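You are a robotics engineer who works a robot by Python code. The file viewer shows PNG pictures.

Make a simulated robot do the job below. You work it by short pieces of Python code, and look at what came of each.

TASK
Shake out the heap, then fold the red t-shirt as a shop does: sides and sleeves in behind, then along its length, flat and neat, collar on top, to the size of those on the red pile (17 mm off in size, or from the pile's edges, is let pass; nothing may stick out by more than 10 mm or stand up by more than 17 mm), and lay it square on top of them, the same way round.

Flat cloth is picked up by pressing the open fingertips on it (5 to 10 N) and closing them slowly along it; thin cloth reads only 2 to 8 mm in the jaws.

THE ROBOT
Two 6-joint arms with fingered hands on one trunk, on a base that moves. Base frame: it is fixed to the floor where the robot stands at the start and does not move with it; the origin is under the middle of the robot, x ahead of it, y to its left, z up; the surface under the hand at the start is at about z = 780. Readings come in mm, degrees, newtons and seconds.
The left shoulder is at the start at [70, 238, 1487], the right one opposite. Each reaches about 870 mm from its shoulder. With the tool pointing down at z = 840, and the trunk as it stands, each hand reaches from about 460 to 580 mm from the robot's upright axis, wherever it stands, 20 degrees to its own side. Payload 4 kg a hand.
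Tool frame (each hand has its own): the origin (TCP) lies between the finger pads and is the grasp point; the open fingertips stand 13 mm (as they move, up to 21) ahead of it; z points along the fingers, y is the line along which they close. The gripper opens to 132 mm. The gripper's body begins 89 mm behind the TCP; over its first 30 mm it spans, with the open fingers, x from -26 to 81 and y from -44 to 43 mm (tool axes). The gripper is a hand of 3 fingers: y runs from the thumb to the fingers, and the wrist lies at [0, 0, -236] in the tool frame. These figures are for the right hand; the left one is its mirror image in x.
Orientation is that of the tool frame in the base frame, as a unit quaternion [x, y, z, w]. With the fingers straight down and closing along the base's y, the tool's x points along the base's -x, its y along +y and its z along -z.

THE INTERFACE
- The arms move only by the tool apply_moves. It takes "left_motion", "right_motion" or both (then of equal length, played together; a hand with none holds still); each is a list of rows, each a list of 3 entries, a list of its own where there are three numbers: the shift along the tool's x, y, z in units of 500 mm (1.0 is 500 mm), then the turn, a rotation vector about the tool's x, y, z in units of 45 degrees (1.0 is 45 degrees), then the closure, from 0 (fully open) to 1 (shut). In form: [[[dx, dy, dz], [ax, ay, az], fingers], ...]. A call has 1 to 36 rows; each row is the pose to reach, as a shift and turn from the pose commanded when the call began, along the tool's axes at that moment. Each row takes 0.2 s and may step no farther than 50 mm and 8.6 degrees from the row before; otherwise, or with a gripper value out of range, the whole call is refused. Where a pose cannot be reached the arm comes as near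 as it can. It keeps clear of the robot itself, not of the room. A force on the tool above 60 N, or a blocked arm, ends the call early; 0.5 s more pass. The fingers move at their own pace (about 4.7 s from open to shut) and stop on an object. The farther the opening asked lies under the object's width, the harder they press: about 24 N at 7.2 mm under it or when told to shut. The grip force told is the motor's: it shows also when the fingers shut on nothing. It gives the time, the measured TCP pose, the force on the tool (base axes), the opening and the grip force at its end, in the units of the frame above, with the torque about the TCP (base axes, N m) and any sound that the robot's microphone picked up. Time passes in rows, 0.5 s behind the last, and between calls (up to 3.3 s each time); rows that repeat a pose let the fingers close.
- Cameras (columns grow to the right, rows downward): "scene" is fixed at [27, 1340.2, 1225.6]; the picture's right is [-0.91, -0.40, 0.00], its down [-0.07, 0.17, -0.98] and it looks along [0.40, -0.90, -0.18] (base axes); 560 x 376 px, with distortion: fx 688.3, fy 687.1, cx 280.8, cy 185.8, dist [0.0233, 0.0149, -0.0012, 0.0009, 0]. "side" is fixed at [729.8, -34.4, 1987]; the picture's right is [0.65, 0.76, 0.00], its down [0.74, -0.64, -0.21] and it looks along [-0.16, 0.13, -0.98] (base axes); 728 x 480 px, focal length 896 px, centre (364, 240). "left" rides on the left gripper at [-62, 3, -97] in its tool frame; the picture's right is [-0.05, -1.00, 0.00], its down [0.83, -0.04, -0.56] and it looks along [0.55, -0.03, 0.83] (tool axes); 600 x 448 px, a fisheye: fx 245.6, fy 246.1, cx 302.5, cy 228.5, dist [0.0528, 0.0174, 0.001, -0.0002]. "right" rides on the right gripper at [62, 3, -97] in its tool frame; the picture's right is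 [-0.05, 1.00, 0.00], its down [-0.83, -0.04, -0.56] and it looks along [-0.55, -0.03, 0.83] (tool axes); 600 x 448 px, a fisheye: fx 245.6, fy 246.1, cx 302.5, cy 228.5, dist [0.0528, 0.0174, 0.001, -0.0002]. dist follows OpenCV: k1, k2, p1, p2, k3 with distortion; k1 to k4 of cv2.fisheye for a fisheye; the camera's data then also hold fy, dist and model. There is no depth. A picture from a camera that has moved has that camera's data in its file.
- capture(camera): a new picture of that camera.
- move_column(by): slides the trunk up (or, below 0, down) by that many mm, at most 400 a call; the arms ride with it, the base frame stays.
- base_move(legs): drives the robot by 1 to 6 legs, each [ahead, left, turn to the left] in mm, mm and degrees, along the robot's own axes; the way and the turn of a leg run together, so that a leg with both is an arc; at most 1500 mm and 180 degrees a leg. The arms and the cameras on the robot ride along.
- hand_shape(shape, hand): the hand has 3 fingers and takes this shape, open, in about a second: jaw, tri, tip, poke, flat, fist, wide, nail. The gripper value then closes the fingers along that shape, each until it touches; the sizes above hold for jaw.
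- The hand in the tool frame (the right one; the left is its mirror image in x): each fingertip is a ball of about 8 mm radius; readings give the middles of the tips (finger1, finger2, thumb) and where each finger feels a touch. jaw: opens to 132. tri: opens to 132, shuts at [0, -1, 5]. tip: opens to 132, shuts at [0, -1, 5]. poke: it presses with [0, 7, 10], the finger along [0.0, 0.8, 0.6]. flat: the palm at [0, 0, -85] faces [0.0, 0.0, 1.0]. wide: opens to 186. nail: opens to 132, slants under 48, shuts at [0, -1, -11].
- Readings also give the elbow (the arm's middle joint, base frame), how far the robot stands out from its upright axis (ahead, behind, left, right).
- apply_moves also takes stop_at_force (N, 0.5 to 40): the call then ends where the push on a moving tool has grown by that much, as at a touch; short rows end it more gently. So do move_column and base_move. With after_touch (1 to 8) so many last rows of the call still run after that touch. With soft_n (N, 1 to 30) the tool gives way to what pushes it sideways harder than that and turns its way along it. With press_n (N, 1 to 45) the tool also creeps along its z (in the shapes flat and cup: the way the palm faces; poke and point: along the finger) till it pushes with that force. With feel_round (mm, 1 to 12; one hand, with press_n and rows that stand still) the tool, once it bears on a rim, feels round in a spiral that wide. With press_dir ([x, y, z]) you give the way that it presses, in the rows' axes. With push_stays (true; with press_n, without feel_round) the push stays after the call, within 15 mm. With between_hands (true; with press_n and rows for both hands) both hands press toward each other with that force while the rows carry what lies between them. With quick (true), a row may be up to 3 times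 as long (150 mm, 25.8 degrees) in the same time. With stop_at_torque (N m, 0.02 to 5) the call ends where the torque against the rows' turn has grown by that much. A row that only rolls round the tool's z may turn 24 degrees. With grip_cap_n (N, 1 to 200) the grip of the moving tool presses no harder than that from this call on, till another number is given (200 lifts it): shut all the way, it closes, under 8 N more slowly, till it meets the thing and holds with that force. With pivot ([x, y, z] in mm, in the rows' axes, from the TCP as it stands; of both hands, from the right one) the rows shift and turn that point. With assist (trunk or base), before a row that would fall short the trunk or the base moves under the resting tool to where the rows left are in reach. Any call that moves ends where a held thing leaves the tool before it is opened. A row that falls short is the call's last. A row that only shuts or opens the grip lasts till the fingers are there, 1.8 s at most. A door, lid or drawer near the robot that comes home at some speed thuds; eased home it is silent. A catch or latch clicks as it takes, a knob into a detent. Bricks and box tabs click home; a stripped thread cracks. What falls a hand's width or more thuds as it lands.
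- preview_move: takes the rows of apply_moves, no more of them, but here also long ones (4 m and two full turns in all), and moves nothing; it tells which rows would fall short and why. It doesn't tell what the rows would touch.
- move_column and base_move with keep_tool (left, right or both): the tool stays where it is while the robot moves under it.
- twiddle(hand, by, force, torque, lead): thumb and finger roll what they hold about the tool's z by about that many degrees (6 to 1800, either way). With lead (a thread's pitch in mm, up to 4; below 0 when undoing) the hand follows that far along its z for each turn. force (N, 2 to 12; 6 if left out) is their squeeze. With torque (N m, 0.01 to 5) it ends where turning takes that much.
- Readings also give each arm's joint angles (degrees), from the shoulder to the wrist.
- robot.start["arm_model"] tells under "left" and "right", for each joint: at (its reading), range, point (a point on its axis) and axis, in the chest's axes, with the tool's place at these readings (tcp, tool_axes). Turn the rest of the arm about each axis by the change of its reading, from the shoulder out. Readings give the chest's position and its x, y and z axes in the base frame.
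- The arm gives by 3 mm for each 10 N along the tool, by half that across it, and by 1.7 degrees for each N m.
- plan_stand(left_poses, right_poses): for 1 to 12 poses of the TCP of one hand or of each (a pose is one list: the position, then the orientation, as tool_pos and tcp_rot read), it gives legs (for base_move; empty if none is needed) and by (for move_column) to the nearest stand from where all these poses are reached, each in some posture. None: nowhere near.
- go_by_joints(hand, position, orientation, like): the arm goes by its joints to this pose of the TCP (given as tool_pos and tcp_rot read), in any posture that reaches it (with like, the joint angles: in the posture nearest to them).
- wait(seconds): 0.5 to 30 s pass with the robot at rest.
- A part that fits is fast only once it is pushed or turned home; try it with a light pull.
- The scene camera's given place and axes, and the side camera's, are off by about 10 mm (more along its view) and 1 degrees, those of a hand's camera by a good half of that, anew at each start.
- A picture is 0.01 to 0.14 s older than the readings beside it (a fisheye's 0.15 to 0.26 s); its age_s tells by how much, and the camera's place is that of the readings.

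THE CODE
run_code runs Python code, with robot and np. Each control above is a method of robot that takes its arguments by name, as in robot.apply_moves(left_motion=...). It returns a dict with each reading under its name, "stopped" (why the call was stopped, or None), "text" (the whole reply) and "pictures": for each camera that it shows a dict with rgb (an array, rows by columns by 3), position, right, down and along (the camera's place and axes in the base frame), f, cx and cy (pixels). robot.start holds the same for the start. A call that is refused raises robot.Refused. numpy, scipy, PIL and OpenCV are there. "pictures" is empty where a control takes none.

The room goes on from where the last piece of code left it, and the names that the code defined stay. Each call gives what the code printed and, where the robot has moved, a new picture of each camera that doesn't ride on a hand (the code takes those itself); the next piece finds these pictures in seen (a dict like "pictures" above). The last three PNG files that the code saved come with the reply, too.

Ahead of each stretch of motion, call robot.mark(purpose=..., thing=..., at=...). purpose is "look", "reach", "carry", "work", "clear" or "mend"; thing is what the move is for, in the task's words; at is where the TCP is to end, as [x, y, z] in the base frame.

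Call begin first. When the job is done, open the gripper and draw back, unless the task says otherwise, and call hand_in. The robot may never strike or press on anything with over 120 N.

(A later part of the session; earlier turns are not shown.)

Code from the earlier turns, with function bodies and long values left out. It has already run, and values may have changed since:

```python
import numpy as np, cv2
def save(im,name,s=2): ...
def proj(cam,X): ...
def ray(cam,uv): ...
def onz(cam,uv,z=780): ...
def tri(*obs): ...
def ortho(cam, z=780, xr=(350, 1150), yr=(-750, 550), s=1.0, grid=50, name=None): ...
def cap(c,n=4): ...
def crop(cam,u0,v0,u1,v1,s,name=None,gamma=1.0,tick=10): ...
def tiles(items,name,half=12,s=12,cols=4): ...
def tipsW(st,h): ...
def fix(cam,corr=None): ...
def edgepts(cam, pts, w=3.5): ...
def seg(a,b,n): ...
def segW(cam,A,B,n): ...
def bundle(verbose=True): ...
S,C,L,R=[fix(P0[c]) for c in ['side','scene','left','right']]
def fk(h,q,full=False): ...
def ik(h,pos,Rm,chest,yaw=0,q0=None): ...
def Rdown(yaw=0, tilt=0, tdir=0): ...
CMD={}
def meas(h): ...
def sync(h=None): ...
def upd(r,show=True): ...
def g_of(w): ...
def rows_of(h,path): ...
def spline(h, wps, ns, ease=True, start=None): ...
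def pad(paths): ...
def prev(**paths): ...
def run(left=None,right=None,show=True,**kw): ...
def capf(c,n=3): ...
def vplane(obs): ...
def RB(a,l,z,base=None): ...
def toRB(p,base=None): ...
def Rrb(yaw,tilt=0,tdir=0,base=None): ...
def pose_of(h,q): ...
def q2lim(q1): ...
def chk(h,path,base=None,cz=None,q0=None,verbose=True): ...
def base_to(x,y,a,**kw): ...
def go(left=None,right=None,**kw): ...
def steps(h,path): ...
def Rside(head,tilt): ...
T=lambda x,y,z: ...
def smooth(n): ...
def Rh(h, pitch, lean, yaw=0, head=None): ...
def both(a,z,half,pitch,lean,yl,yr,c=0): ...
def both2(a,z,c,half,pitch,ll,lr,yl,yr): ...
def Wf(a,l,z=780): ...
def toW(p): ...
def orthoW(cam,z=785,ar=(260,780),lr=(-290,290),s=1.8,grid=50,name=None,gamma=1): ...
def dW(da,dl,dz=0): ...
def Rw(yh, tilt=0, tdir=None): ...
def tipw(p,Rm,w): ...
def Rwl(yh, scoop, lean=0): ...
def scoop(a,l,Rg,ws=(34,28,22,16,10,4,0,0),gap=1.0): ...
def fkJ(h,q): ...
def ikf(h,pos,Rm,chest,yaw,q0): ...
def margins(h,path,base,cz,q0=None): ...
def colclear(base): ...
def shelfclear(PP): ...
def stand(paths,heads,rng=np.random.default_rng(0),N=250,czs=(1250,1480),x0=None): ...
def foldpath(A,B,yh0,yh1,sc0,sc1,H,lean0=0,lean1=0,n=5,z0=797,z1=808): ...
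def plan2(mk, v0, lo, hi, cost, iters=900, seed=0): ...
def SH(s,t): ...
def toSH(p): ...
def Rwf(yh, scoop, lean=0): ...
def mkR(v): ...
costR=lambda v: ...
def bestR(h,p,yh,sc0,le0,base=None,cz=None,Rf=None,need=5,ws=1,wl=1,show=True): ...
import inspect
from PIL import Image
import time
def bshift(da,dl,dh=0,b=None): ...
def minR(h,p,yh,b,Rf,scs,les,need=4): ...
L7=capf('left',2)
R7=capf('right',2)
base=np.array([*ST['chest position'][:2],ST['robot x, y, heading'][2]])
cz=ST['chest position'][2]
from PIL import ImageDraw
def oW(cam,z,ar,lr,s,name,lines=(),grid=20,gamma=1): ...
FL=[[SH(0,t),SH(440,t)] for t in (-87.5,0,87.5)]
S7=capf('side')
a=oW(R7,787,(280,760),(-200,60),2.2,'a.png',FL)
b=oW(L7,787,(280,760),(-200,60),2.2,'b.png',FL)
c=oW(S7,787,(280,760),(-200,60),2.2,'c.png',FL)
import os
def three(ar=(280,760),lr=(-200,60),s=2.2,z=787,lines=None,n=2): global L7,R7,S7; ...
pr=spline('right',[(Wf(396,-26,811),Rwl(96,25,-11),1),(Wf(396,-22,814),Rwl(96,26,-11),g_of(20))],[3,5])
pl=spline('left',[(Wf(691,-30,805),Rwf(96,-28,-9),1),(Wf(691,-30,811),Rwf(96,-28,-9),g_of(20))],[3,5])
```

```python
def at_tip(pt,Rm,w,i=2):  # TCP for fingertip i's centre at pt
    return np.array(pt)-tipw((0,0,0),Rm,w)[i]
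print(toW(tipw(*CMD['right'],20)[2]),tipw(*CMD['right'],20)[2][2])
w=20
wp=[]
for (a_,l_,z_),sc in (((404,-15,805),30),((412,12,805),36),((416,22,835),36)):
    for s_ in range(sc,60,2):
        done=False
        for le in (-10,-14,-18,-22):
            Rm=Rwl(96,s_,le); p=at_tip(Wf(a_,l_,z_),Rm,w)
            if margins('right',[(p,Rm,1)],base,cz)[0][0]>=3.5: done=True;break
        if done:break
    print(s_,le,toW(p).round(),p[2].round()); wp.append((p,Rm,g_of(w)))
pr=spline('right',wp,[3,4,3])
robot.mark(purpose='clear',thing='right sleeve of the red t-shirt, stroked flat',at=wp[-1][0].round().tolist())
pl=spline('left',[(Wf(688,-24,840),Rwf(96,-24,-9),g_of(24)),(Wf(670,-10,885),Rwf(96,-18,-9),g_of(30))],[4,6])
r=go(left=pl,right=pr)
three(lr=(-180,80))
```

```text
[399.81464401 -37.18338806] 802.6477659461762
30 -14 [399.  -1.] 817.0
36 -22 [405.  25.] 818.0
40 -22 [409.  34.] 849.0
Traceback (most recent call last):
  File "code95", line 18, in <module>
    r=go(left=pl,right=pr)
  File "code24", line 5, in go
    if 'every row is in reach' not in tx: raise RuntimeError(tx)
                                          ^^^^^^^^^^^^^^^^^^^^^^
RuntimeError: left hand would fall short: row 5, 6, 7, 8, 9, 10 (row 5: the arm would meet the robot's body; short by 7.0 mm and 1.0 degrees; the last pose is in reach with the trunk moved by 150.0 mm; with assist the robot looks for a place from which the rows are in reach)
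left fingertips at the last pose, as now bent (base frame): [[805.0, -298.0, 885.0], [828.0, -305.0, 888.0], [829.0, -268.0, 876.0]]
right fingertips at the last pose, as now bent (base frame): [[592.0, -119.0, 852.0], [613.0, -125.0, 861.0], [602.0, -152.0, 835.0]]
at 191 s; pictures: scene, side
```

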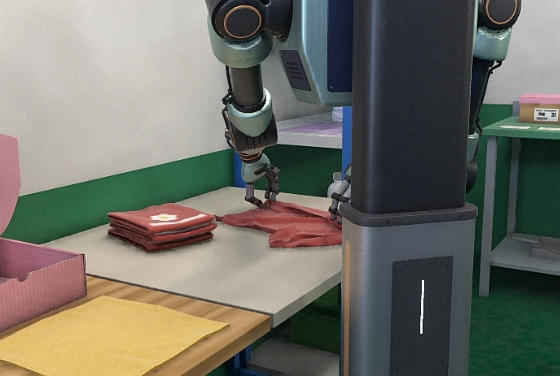

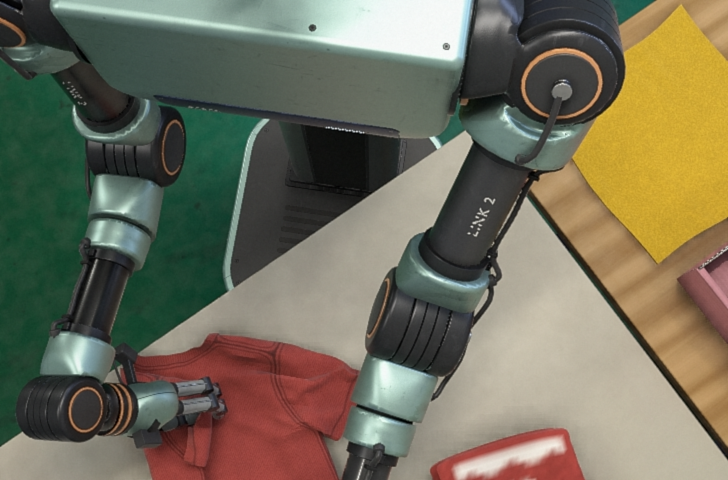

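```python
pl=spline('left',[(Wf(688,-22,840),Rwf(96,-28,-9),g_of(24)),(Wf(680,5,885),Rwf(96,-26,-9),g_of(30))],[4,6])
print(margins('left',pl,base,cz)[0].round())
r=go(left=pl,right=pr)
three(lr=(-180,80))
```

```text
[ 5.  4.  3.  2.  1. -0. -1. -1. -2. -2.]
Traceback (most recent call last):
  File "code96", line 4, in <module>
    r=go(left=pl,right=pr)
  File "code24", line 5, in go
    if 'every row is in reach' not in tx: raise RuntimeError(tx)
                                          ^^^^^^^^^^^^^^^^^^^^^^
RuntimeError: left hand would fall short: row 7, 8, 9, 10 (row 7: the arm would meet the robot's body; short by 8.0 mm and 0.0 degrees; the last pose is in reach with the trunk moved by 50.0 mm; with assist the robot looks for a place from which the rows are in reach)
left fingertips at the last pose, as now bent (base frame): [[820.0, -288.0, 887.0], [843.0, -295.0, 891.0], [844.0, -260.0, 874.0]]
right fingertips at the last pose, as now bent (base frame): [[592.0, -119.0, 852.0], [613.0, -125.0, 861.0], [602.0, -152.0, 835.0]]
at 191 s; pictures: scene, side
```

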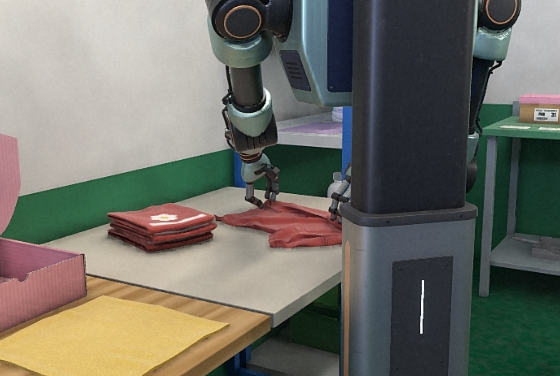

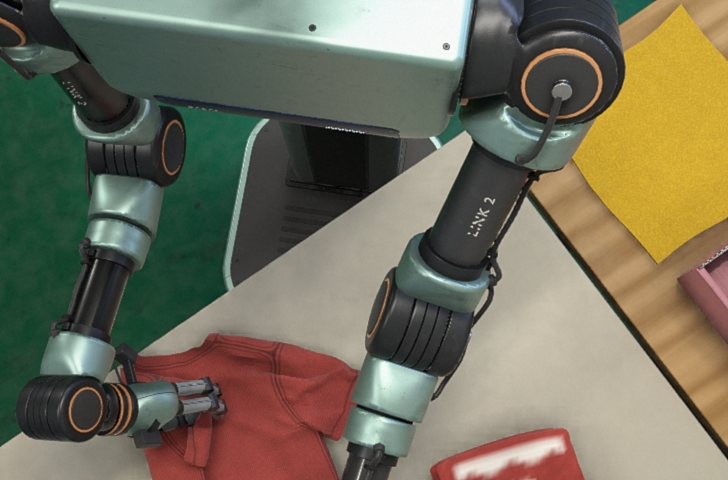

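```python
pl=spline('left',[(Wf(692,-18,840),Rwf(96,-28,-9),g_of(24)),(Wf(685,35,885),Rwf(96,-26,-9),g_of(30))],[4,6])
print(margins('left',pl,base,cz)[0].round())
r=go(left=pl,right=pr)
three(lr=(-180,80))
```

```text
[5. 4. 4. 4. 3. 4. 4. 5. 6. 6.]
t 193.6 stopped: None base [367.5, 182.7, -49.0] chest [368.3, 180.2, 1293.7]
  left [853.9, -248.1, 885.6] F [-0.4, 1.0, -0.1] w 28.1 gf 0.1 q [29, -11, 0, 77, 7, -85, -57]
  right [601.2, -139.6, 849.0] F [-0.9, 1.2, 0.0] w 18.7 gf 0.1 q [0, -8, 0, 103, 38, -105, -120]
at 194 s; pictures: scene, side, o.png, hands.png
```

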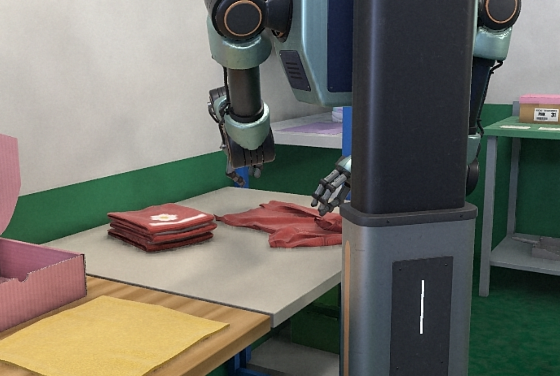

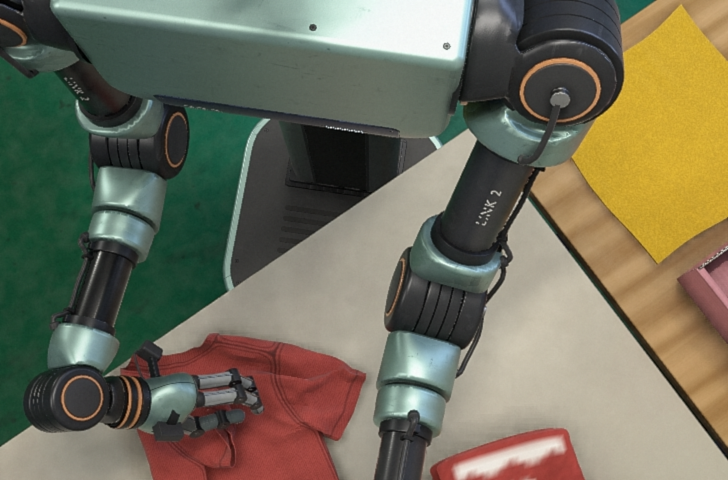

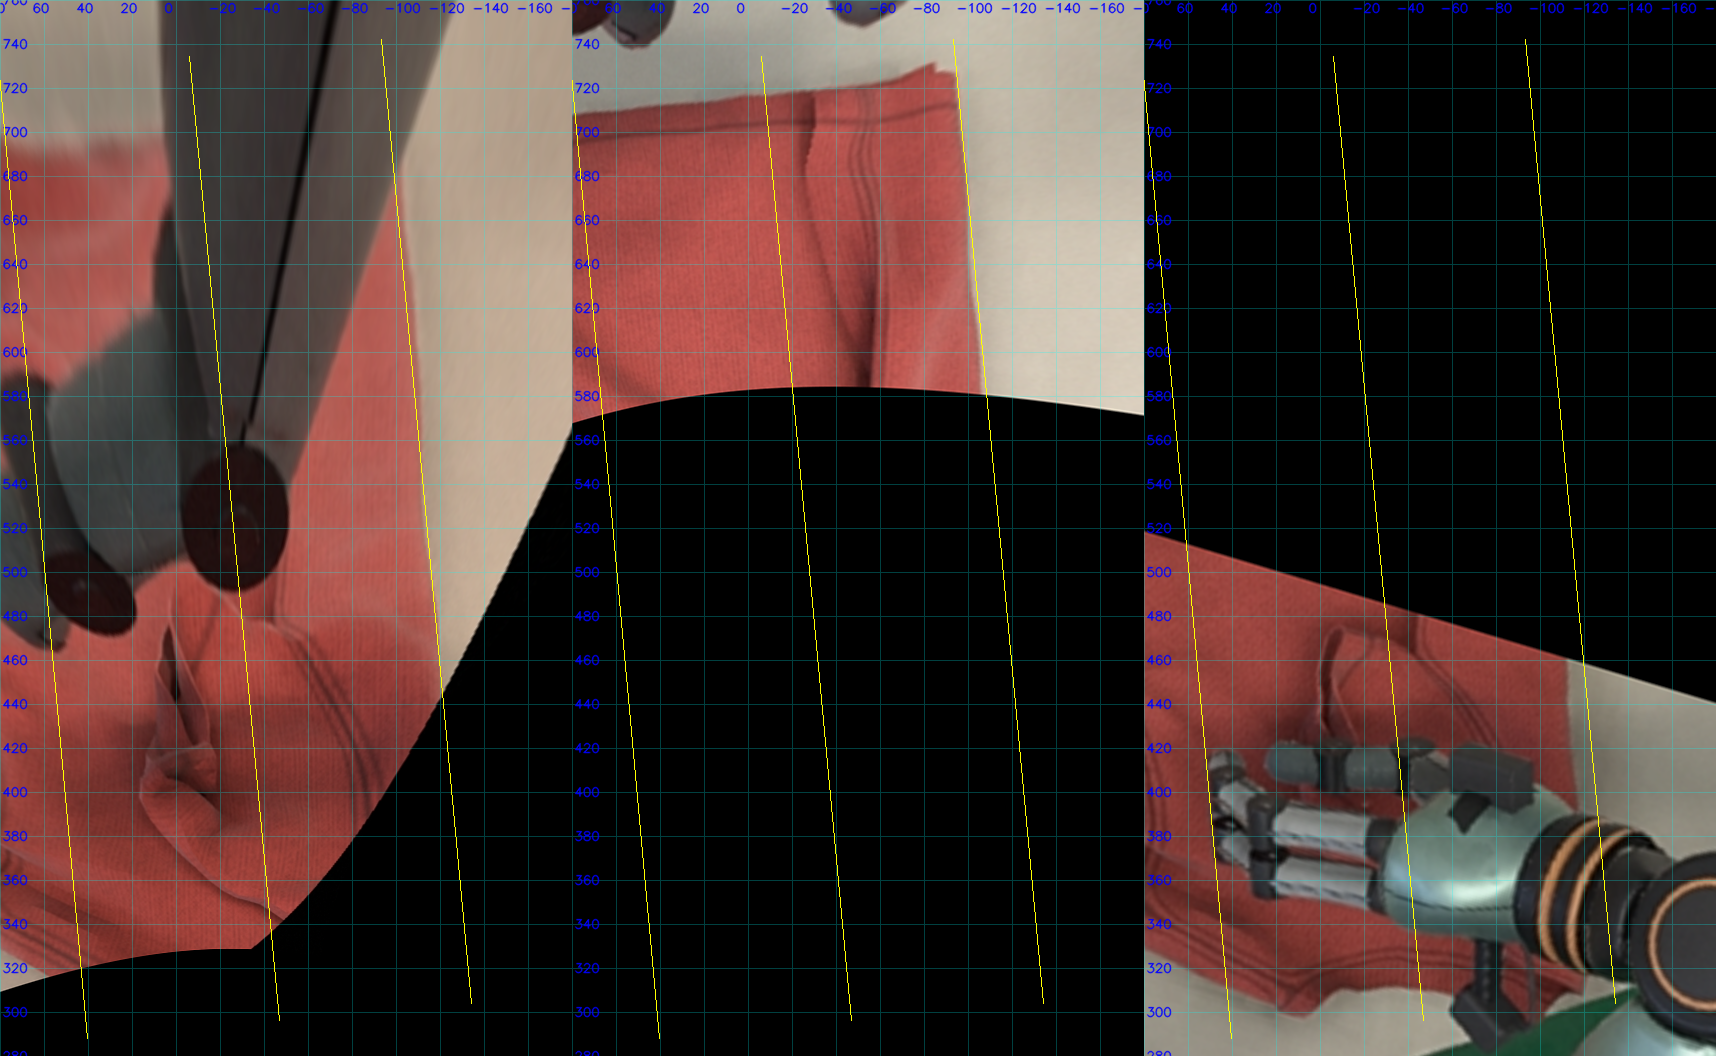

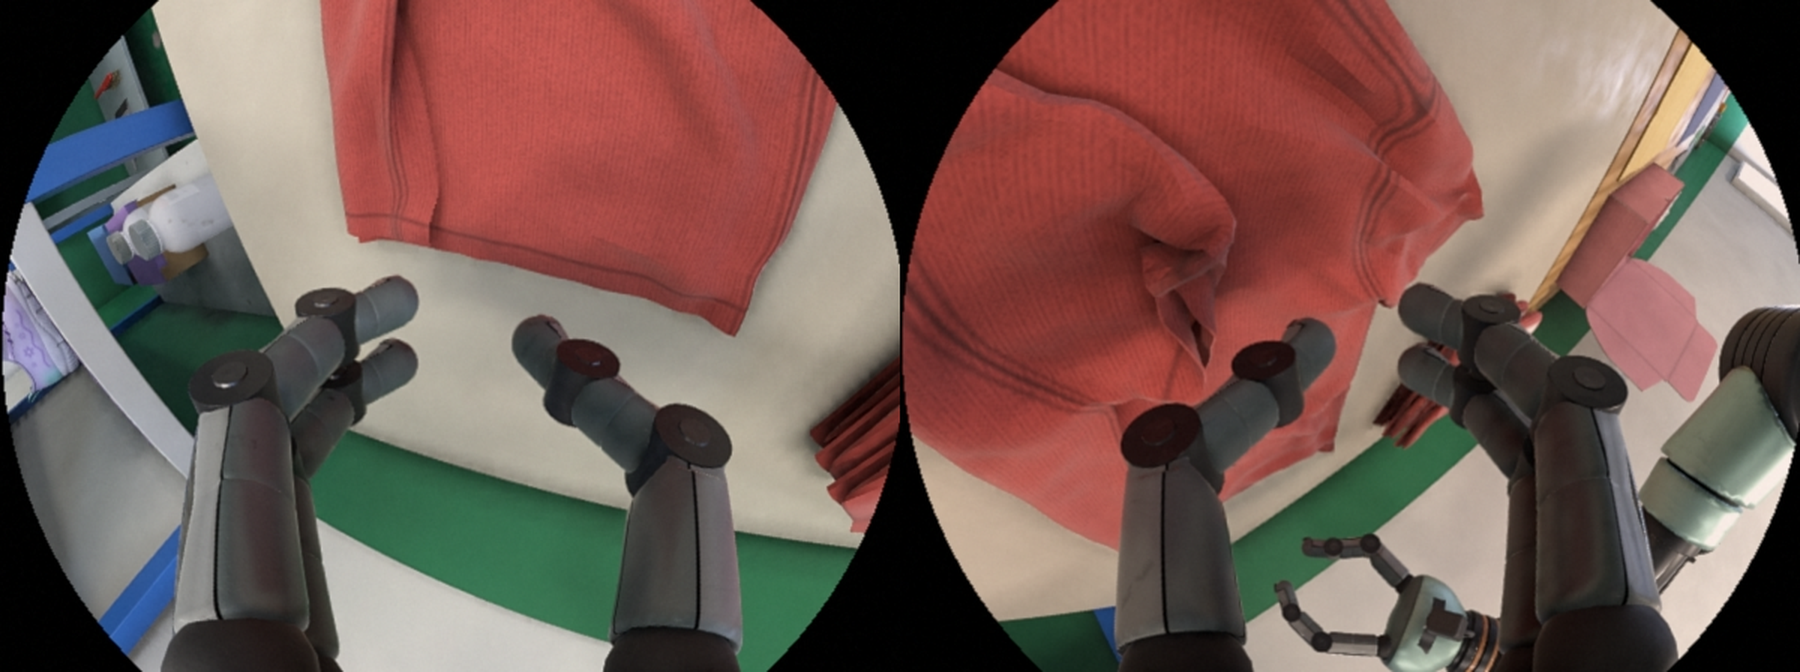

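```python
R7=capf('right',3); C7=capf('scene',4); S7=capf('side',3)
crop(R7,120,60,260,290,5,'r.png',gamma=0.8)
crop(C7,200,180,350,260,9,'c.png')
crop(S7,120,320,380,480,5,'s.png')
```

```text
at 194 s; pictures: r.png, c.png, s.png
```

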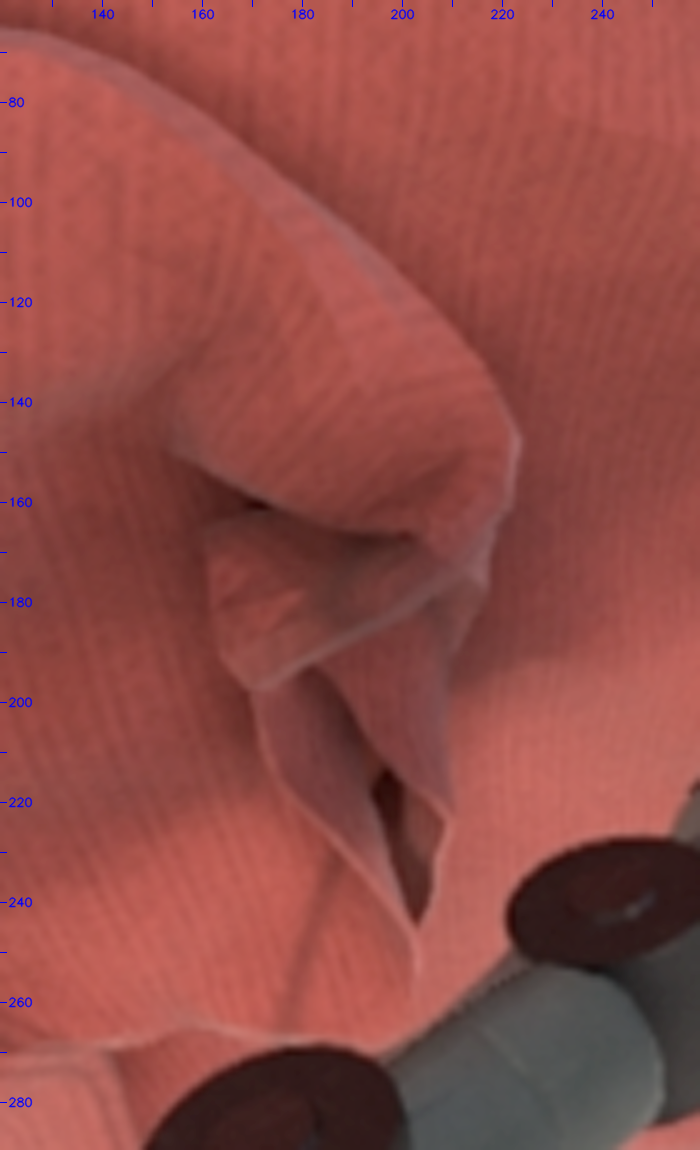

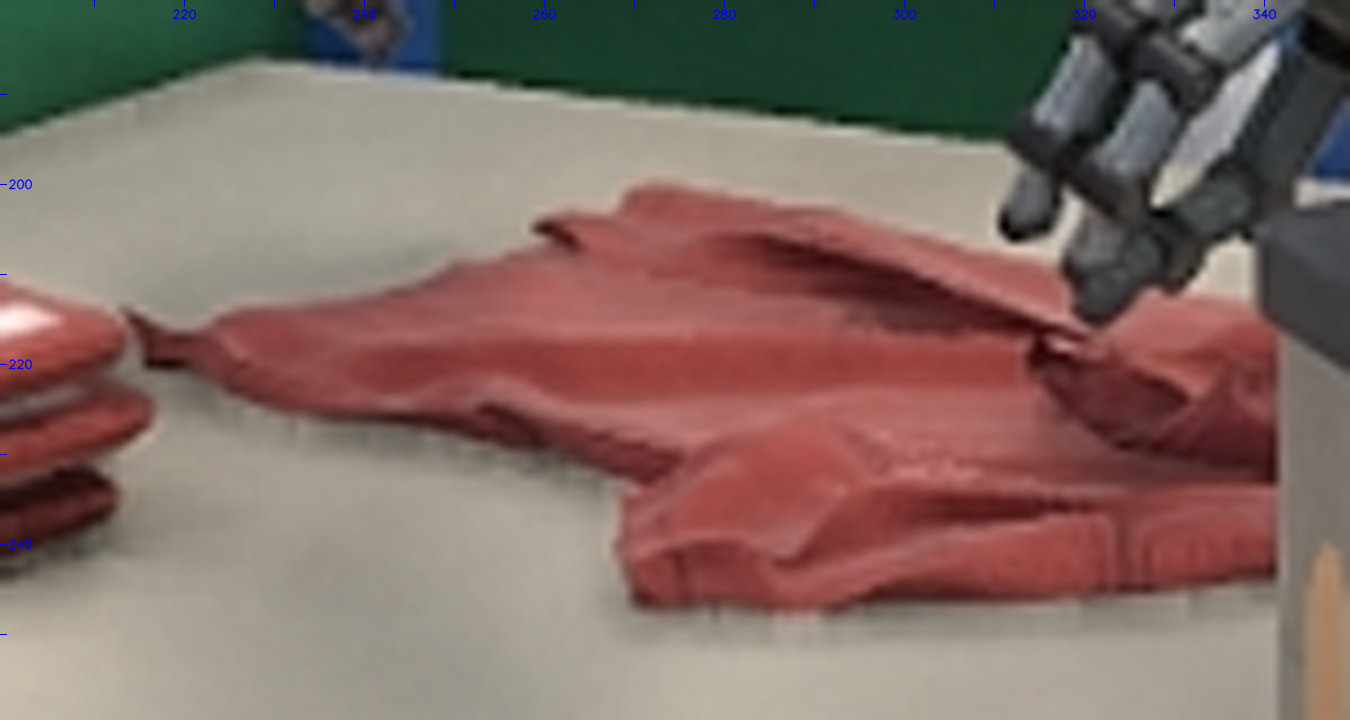

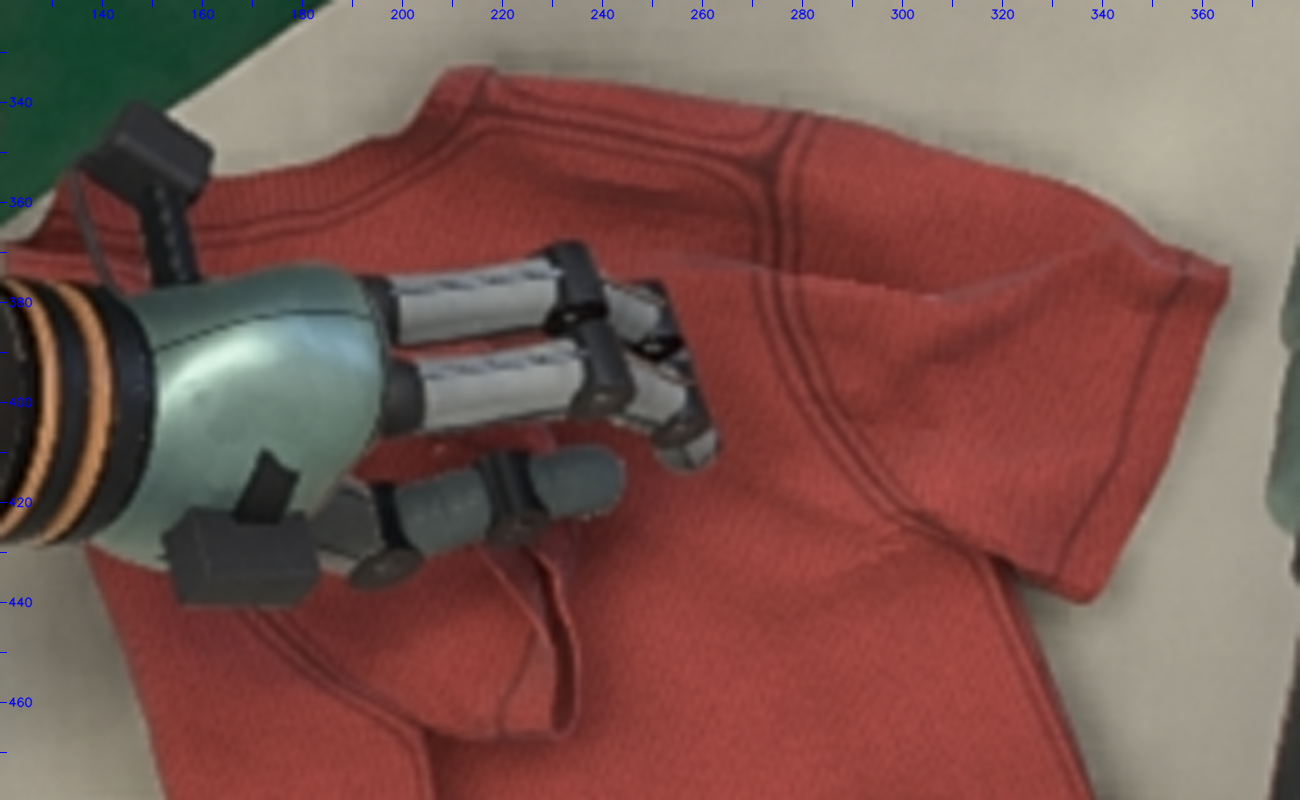

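```python
def thumbpose(a_,l_,z_,sc,w=20,h='right',yh=96,need=3.5):
    for s_ in range(sc,64,2):
        for le in (-10,-14,-18,-22,-26):
            Rm=Rwl(yh,s_,le); p=at_tip(Wf(a_,l_,z_),Rm,w)
            if margins(h,[(p,Rm,1)],base,cz)[0][0]>=need:
                print(s_,le,toW(p).round(),p[2].round()); return (p,Rm,g_of(w))
wp=[thumbpose(398,-35,830,34),thumbpose(392,-48,803,32),thumbpose(390,-10,800,34),thumbpose(390,28,799,42),thumbpose(392,38,830,44)]
robot.mark(purpose='mend',thing='curled right sleeve tip of the red t-shirt',at=wp[-1][0].round().tolist())
pr=spline('right',wp,[4,3,4,4,3])
r=go(right=pr)
three(lr=(-180,80))
```

```text
34 -14 [393. -22.] 843.0
32 -10 [388. -34.] 816.0
34 -10 [386.   3.] 813.0
42 -14 [385.  39.] 814.0
44 -18 [386.  49.] 845.0
t 197.6 stopped: None base [367.5, 182.7, -49.0] chest [368.2, 180.1, 1293.7]
  left [854.0, -248.4, 885.5] F [-0.6, 0.8, -0.1] w 28.1 gf 0.0 q [29, -11, 0, 77, 7, -85, -57]
  right [586.1, -116.6, 845.5] F [-0.6, 1.1, -0.1] w 18.7 gf 0.0 q [-1, -8, 0, 103, 40, -109, -117]
at 198 s; pictures: scene, side, o.png, hands.png
```

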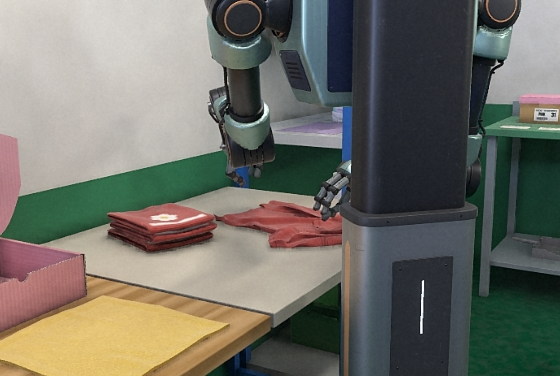

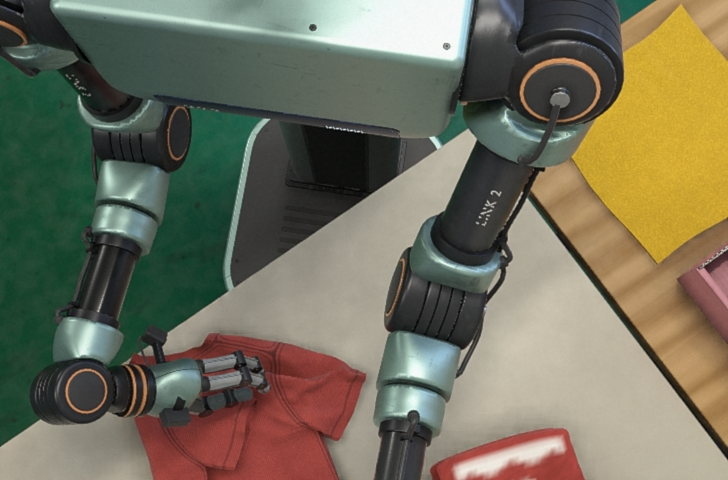

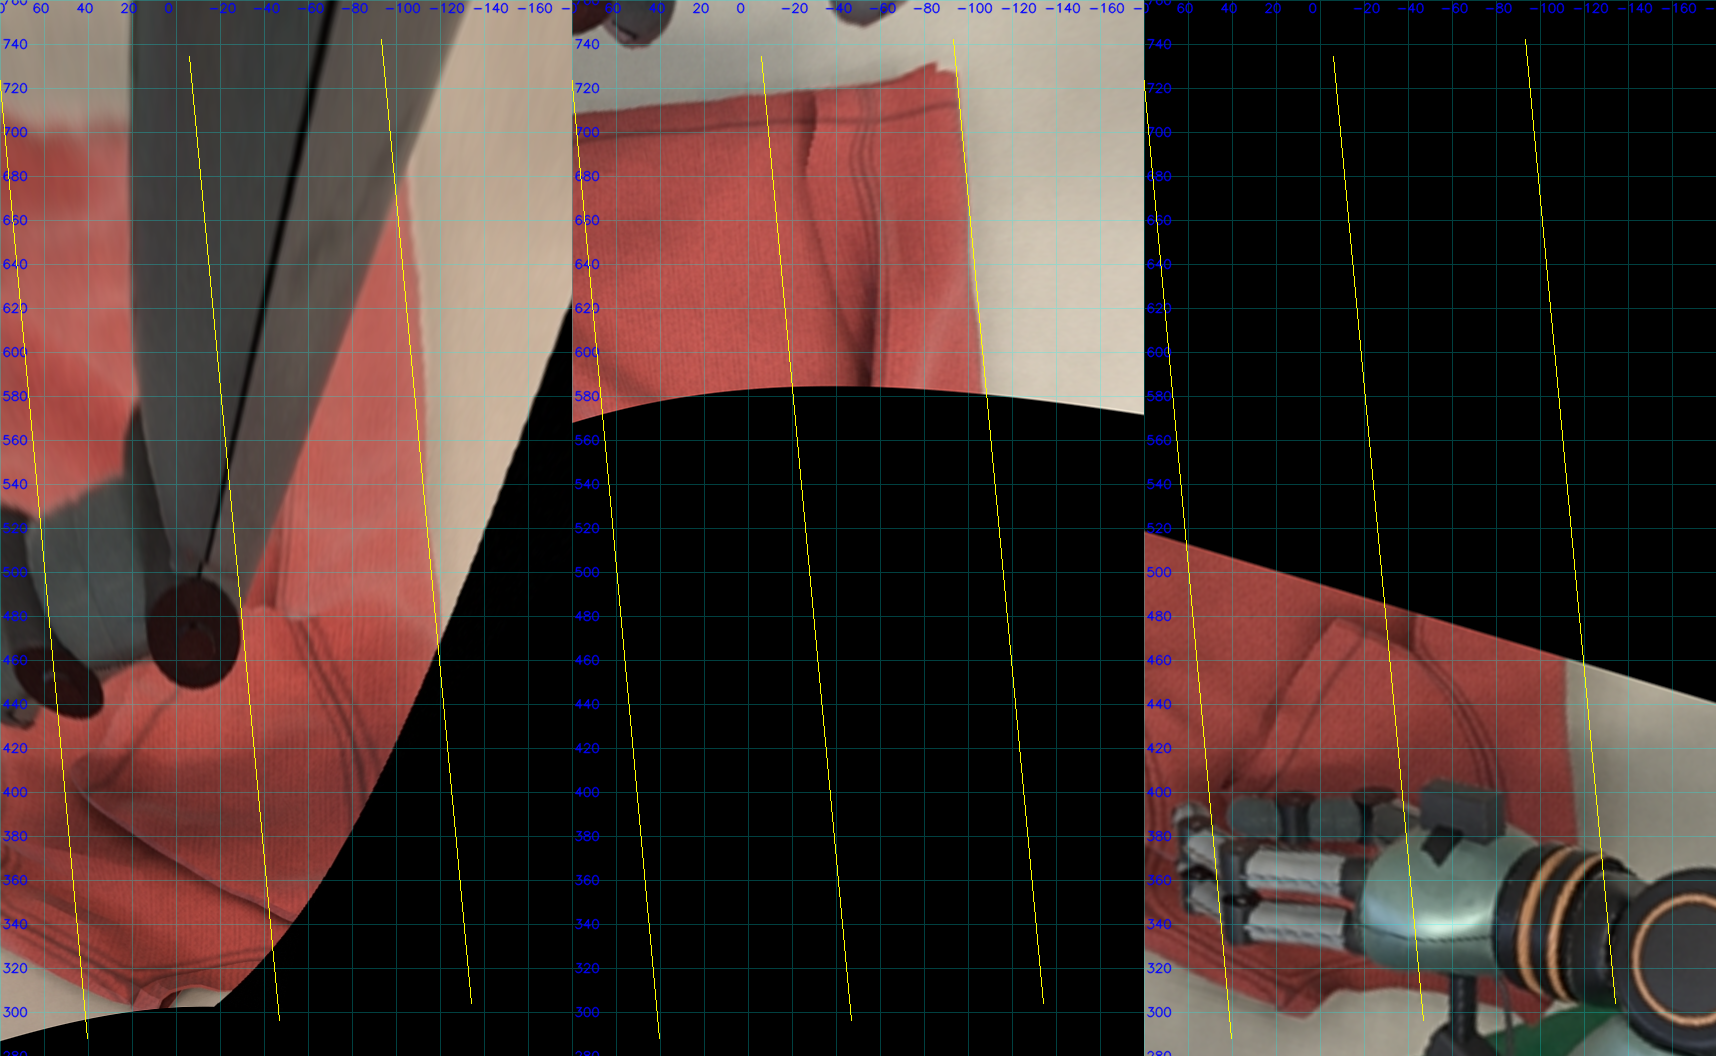

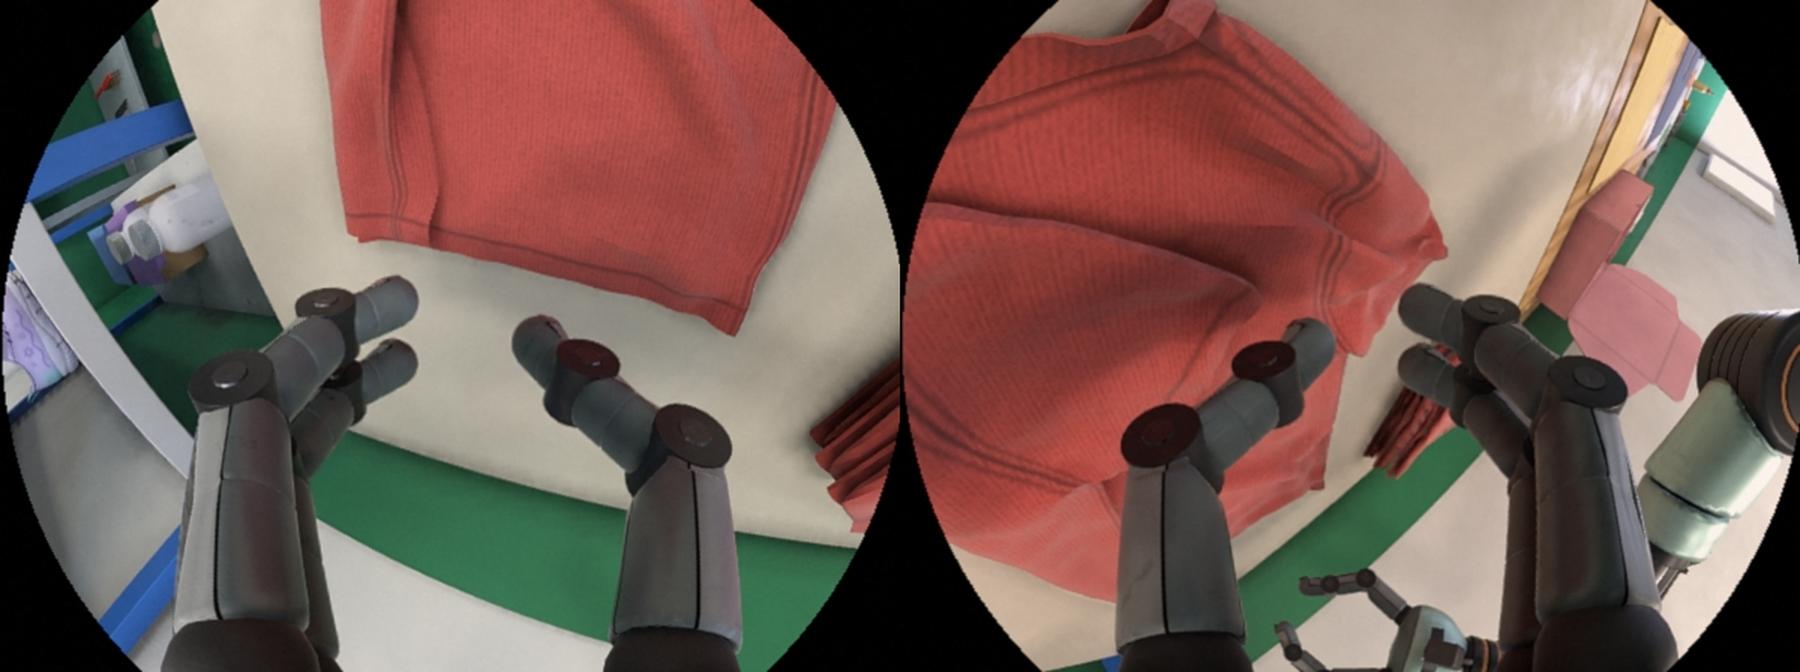

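```python
crop(C,250,190,470,376,6,'c.png',gamma=0.7)
Image.fromarray(np.hstack([L['rgb'],R['rgb']]).astype(np.uint8)).resize((1800,672),Image.LANCZOS).save('hands.png')
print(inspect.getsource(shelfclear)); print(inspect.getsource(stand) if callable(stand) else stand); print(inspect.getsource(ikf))
print(robot.start['stands out'], robot.start['text'][:1500])
```

```text
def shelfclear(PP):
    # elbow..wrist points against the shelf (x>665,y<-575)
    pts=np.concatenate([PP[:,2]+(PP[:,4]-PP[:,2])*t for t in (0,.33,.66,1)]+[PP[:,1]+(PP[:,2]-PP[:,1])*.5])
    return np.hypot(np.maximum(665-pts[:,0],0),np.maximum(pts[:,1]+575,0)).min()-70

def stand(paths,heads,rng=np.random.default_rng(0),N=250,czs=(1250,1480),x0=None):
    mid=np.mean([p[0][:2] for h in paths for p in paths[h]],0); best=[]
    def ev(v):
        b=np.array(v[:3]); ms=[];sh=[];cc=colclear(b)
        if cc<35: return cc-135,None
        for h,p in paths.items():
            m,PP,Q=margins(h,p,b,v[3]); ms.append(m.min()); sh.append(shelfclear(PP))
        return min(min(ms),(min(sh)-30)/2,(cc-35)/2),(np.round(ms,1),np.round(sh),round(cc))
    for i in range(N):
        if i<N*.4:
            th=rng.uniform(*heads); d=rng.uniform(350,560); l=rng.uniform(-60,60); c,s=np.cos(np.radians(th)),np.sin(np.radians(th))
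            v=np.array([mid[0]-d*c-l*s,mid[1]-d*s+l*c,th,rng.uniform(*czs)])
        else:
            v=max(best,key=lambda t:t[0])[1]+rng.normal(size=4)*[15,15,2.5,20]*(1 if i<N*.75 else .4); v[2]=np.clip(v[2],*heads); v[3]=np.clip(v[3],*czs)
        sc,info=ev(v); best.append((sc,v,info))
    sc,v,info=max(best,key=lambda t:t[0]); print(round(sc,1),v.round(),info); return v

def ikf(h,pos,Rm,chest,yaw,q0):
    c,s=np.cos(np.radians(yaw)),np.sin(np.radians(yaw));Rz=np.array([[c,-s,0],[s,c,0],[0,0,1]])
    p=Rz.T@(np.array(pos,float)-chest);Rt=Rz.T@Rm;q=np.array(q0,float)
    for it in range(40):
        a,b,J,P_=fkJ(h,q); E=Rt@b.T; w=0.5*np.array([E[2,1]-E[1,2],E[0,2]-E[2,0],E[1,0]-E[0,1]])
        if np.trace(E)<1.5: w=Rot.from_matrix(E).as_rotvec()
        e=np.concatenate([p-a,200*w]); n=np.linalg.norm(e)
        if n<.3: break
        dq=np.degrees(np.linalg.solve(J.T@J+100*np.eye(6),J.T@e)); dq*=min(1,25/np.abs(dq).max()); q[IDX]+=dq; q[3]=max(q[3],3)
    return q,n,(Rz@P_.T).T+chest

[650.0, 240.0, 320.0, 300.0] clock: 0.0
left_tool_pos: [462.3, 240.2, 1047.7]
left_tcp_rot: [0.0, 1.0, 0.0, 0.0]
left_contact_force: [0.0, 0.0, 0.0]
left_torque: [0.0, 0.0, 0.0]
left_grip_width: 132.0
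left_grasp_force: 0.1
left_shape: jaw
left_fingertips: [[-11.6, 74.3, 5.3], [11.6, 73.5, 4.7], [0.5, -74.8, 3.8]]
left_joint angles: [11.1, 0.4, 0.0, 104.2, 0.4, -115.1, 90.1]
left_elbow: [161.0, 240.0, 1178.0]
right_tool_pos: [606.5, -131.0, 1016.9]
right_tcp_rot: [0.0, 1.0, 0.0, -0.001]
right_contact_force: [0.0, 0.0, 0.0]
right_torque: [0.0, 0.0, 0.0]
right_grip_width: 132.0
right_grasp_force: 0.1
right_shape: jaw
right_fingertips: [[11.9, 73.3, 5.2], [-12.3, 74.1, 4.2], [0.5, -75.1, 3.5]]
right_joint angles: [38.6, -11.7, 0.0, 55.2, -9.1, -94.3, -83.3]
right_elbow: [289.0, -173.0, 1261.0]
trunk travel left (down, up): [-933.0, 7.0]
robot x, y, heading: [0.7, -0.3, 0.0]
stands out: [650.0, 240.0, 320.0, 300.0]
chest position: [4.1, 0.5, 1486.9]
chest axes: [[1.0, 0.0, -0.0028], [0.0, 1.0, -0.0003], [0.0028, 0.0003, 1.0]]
at 198 s; pictures: c.png, hands.png
```

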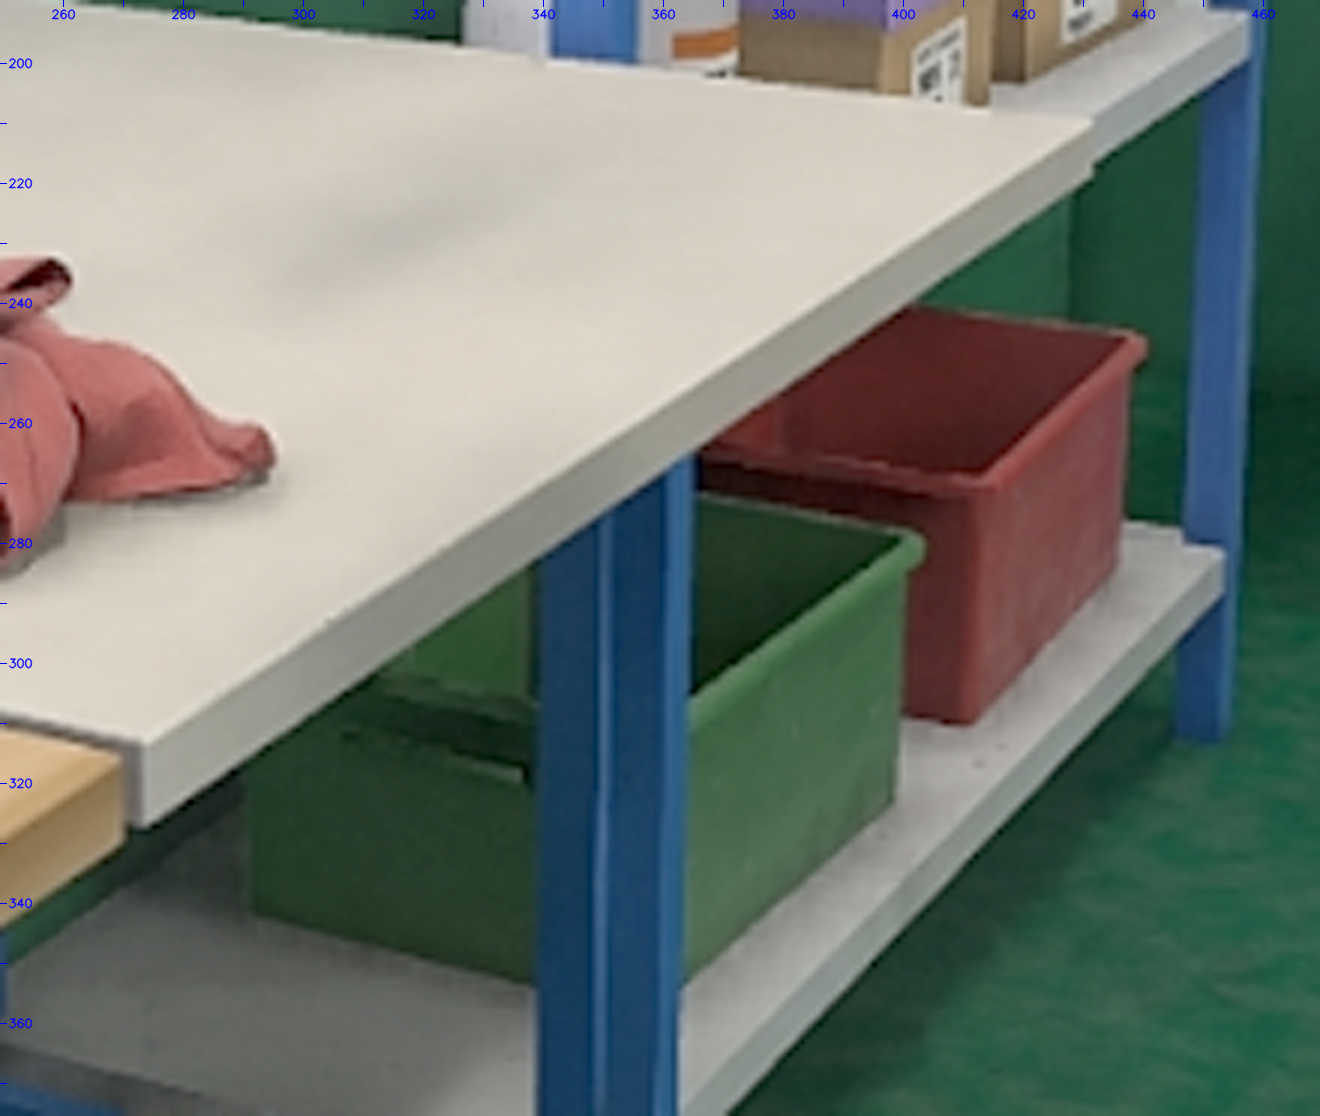

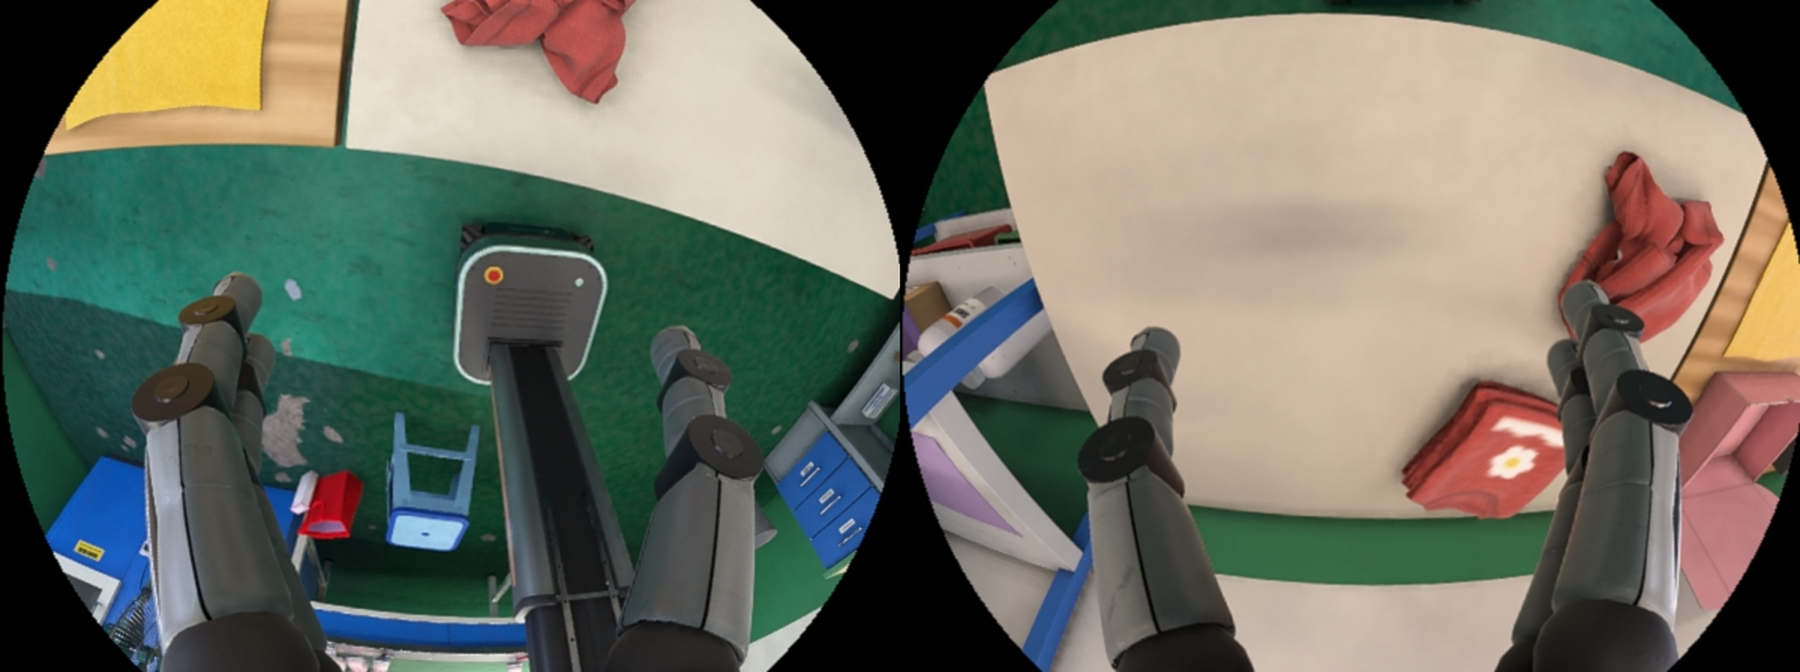

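```python
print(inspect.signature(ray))
for uv in ((352,320),(364,320),(358,320),(344,320),(250,348)):
    d=ray(C,uv); d=np.array(d[1] if isinstance(d,tuple) else d); o=np.array(C['position'])
    print(uv,[ (o+d*(y-o[1])/d[1]).round().tolist() for y in (-600,-540,-500,-460,280,360)])
# base outline from the first left-hand picture
for uv in ((304,240),(308,190),(325,166),(380,168),(404,186),(398,225),(380,252),(330,148),(395,152)):
    print(uv,[onz(L,uv,z).round().tolist() for z in (100,200,260)])
```

```text
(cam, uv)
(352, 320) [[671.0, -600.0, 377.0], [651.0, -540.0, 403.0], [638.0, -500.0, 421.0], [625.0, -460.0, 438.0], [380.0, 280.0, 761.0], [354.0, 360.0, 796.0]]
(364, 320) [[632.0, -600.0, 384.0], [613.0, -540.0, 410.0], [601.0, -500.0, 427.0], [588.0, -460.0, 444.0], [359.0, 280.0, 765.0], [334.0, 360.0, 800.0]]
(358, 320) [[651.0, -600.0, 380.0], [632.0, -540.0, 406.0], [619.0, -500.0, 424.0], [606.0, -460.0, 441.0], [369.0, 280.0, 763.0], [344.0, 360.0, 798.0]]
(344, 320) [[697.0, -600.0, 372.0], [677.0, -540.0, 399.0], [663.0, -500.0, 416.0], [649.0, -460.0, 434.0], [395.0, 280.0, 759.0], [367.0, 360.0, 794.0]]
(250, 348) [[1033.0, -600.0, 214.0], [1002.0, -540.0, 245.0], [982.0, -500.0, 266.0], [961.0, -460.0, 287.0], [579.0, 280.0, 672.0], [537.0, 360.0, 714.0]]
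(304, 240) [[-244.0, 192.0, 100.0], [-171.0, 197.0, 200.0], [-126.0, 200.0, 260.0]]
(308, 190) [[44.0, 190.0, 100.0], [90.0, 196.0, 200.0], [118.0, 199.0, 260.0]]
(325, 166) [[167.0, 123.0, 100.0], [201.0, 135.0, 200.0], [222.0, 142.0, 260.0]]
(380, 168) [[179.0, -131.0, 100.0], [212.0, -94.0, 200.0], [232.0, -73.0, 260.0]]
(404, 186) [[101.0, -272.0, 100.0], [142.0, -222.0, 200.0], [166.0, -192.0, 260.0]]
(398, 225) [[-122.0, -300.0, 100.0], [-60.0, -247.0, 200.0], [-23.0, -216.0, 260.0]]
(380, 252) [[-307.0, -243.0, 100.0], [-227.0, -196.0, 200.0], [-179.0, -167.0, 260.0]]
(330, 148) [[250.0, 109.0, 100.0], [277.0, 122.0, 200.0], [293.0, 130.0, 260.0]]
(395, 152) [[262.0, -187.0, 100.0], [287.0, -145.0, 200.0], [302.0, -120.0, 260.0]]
at 198 s; pictures: none, as the robot has not moved
```

```python
LEGS=[np.array([622,-510.]),np.array([700,280.])]
def legclear(b):
    c,s=np.cos(np.radians(b[2])),np.sin(np.radians(b[2])); out=[]
    for g in LEGS:
        d=g-b[:2]; x,y=abs(d[0]*c+d[1]*s),abs(-d[0]*s+d[1]*c)
        out.append(np.hypot(max(x-200,0),max(y-175,0))-50-30)
    return min(out)
from scipy.optimize import minimize
pS=Wf(412,158,794); pH=Wf(688,116,794); pSf=Wf(430,-45,815); pHf=Wf(697,42,806)
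def cst(v,show=False):
    b=np.array(v[:3]); z=v[3]
    mL,PL,QL=margins('left',[(pS,Rwl(275,v[4],v[5]),1)],b,z); mR,PR_,QR=margins('right',[(pH,Rwf(275,v[6],v[7]),1)],b,z)
    pen=max(0,5-mL[0])+max(0,5-mR[0])+max(0,45-colclear(b))/3+max(0,55-legclear(b))/3+max(0,40-shelfclear(PR_))/3
    c=(v[4]**2+.5*v[5]**2+v[6]**2+.5*v[7]**2)/20+pen*10
    if show: print(np.round(v),'m',mL.round(),mR.round(),'col',round(colclear(b)),'leg',round(legclear(b)),'shelf',round(shelfclear(PR_)),QL.round(),QR.round(),round(c,1))
    return c
def es(f,v0,sig,it=1200,seed=0):
    rng=np.random.default_rng(seed); v=np.array(v0,float); c=f(v); sig=np.array(sig,float)
    for i in range(it):
        u=v+rng.normal(size=len(v))*sig*(1,.4,.15)[min(2,3*i//it)]*(rng.random(len(v))<.5); cu=f(u)
        if cu<c: v,c=u,cu
    return v
t0=time.time()
for seed,v0 in enumerate(([300,-300,20,1294,0,0,0,0],[330,-330,35,1294,0,0,0,0])):
    v=es(cst,v0,[20,20,3,15,4,4,4,4],seed=seed); cst(v,True)
print(time.time()-t0)
```

```text
[ 257. -343.   19. 1223.    2.   10.   -3.    2.] m [5.] [5.] col 147 leg 56 shelf 124 [[  10.   -8.    0.  105.    0. -109. -127.]] [[ 57. -17.   0.  27.  -9. -83. -37.]] 3.2
[ 242. -427.   39. 1296.   10.   -2.   -4.    3.] m [5.] [6.] col 113 leg 56 shelf 85 [[  48.  -16.    0.   29.   -5.  -87. -134.]] [[ 51.  -3.   0.  28.  -3. -74. -30.]] 6.4
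5.696056365966797
at 198 s; pictures: none, as the robot has not moved
```

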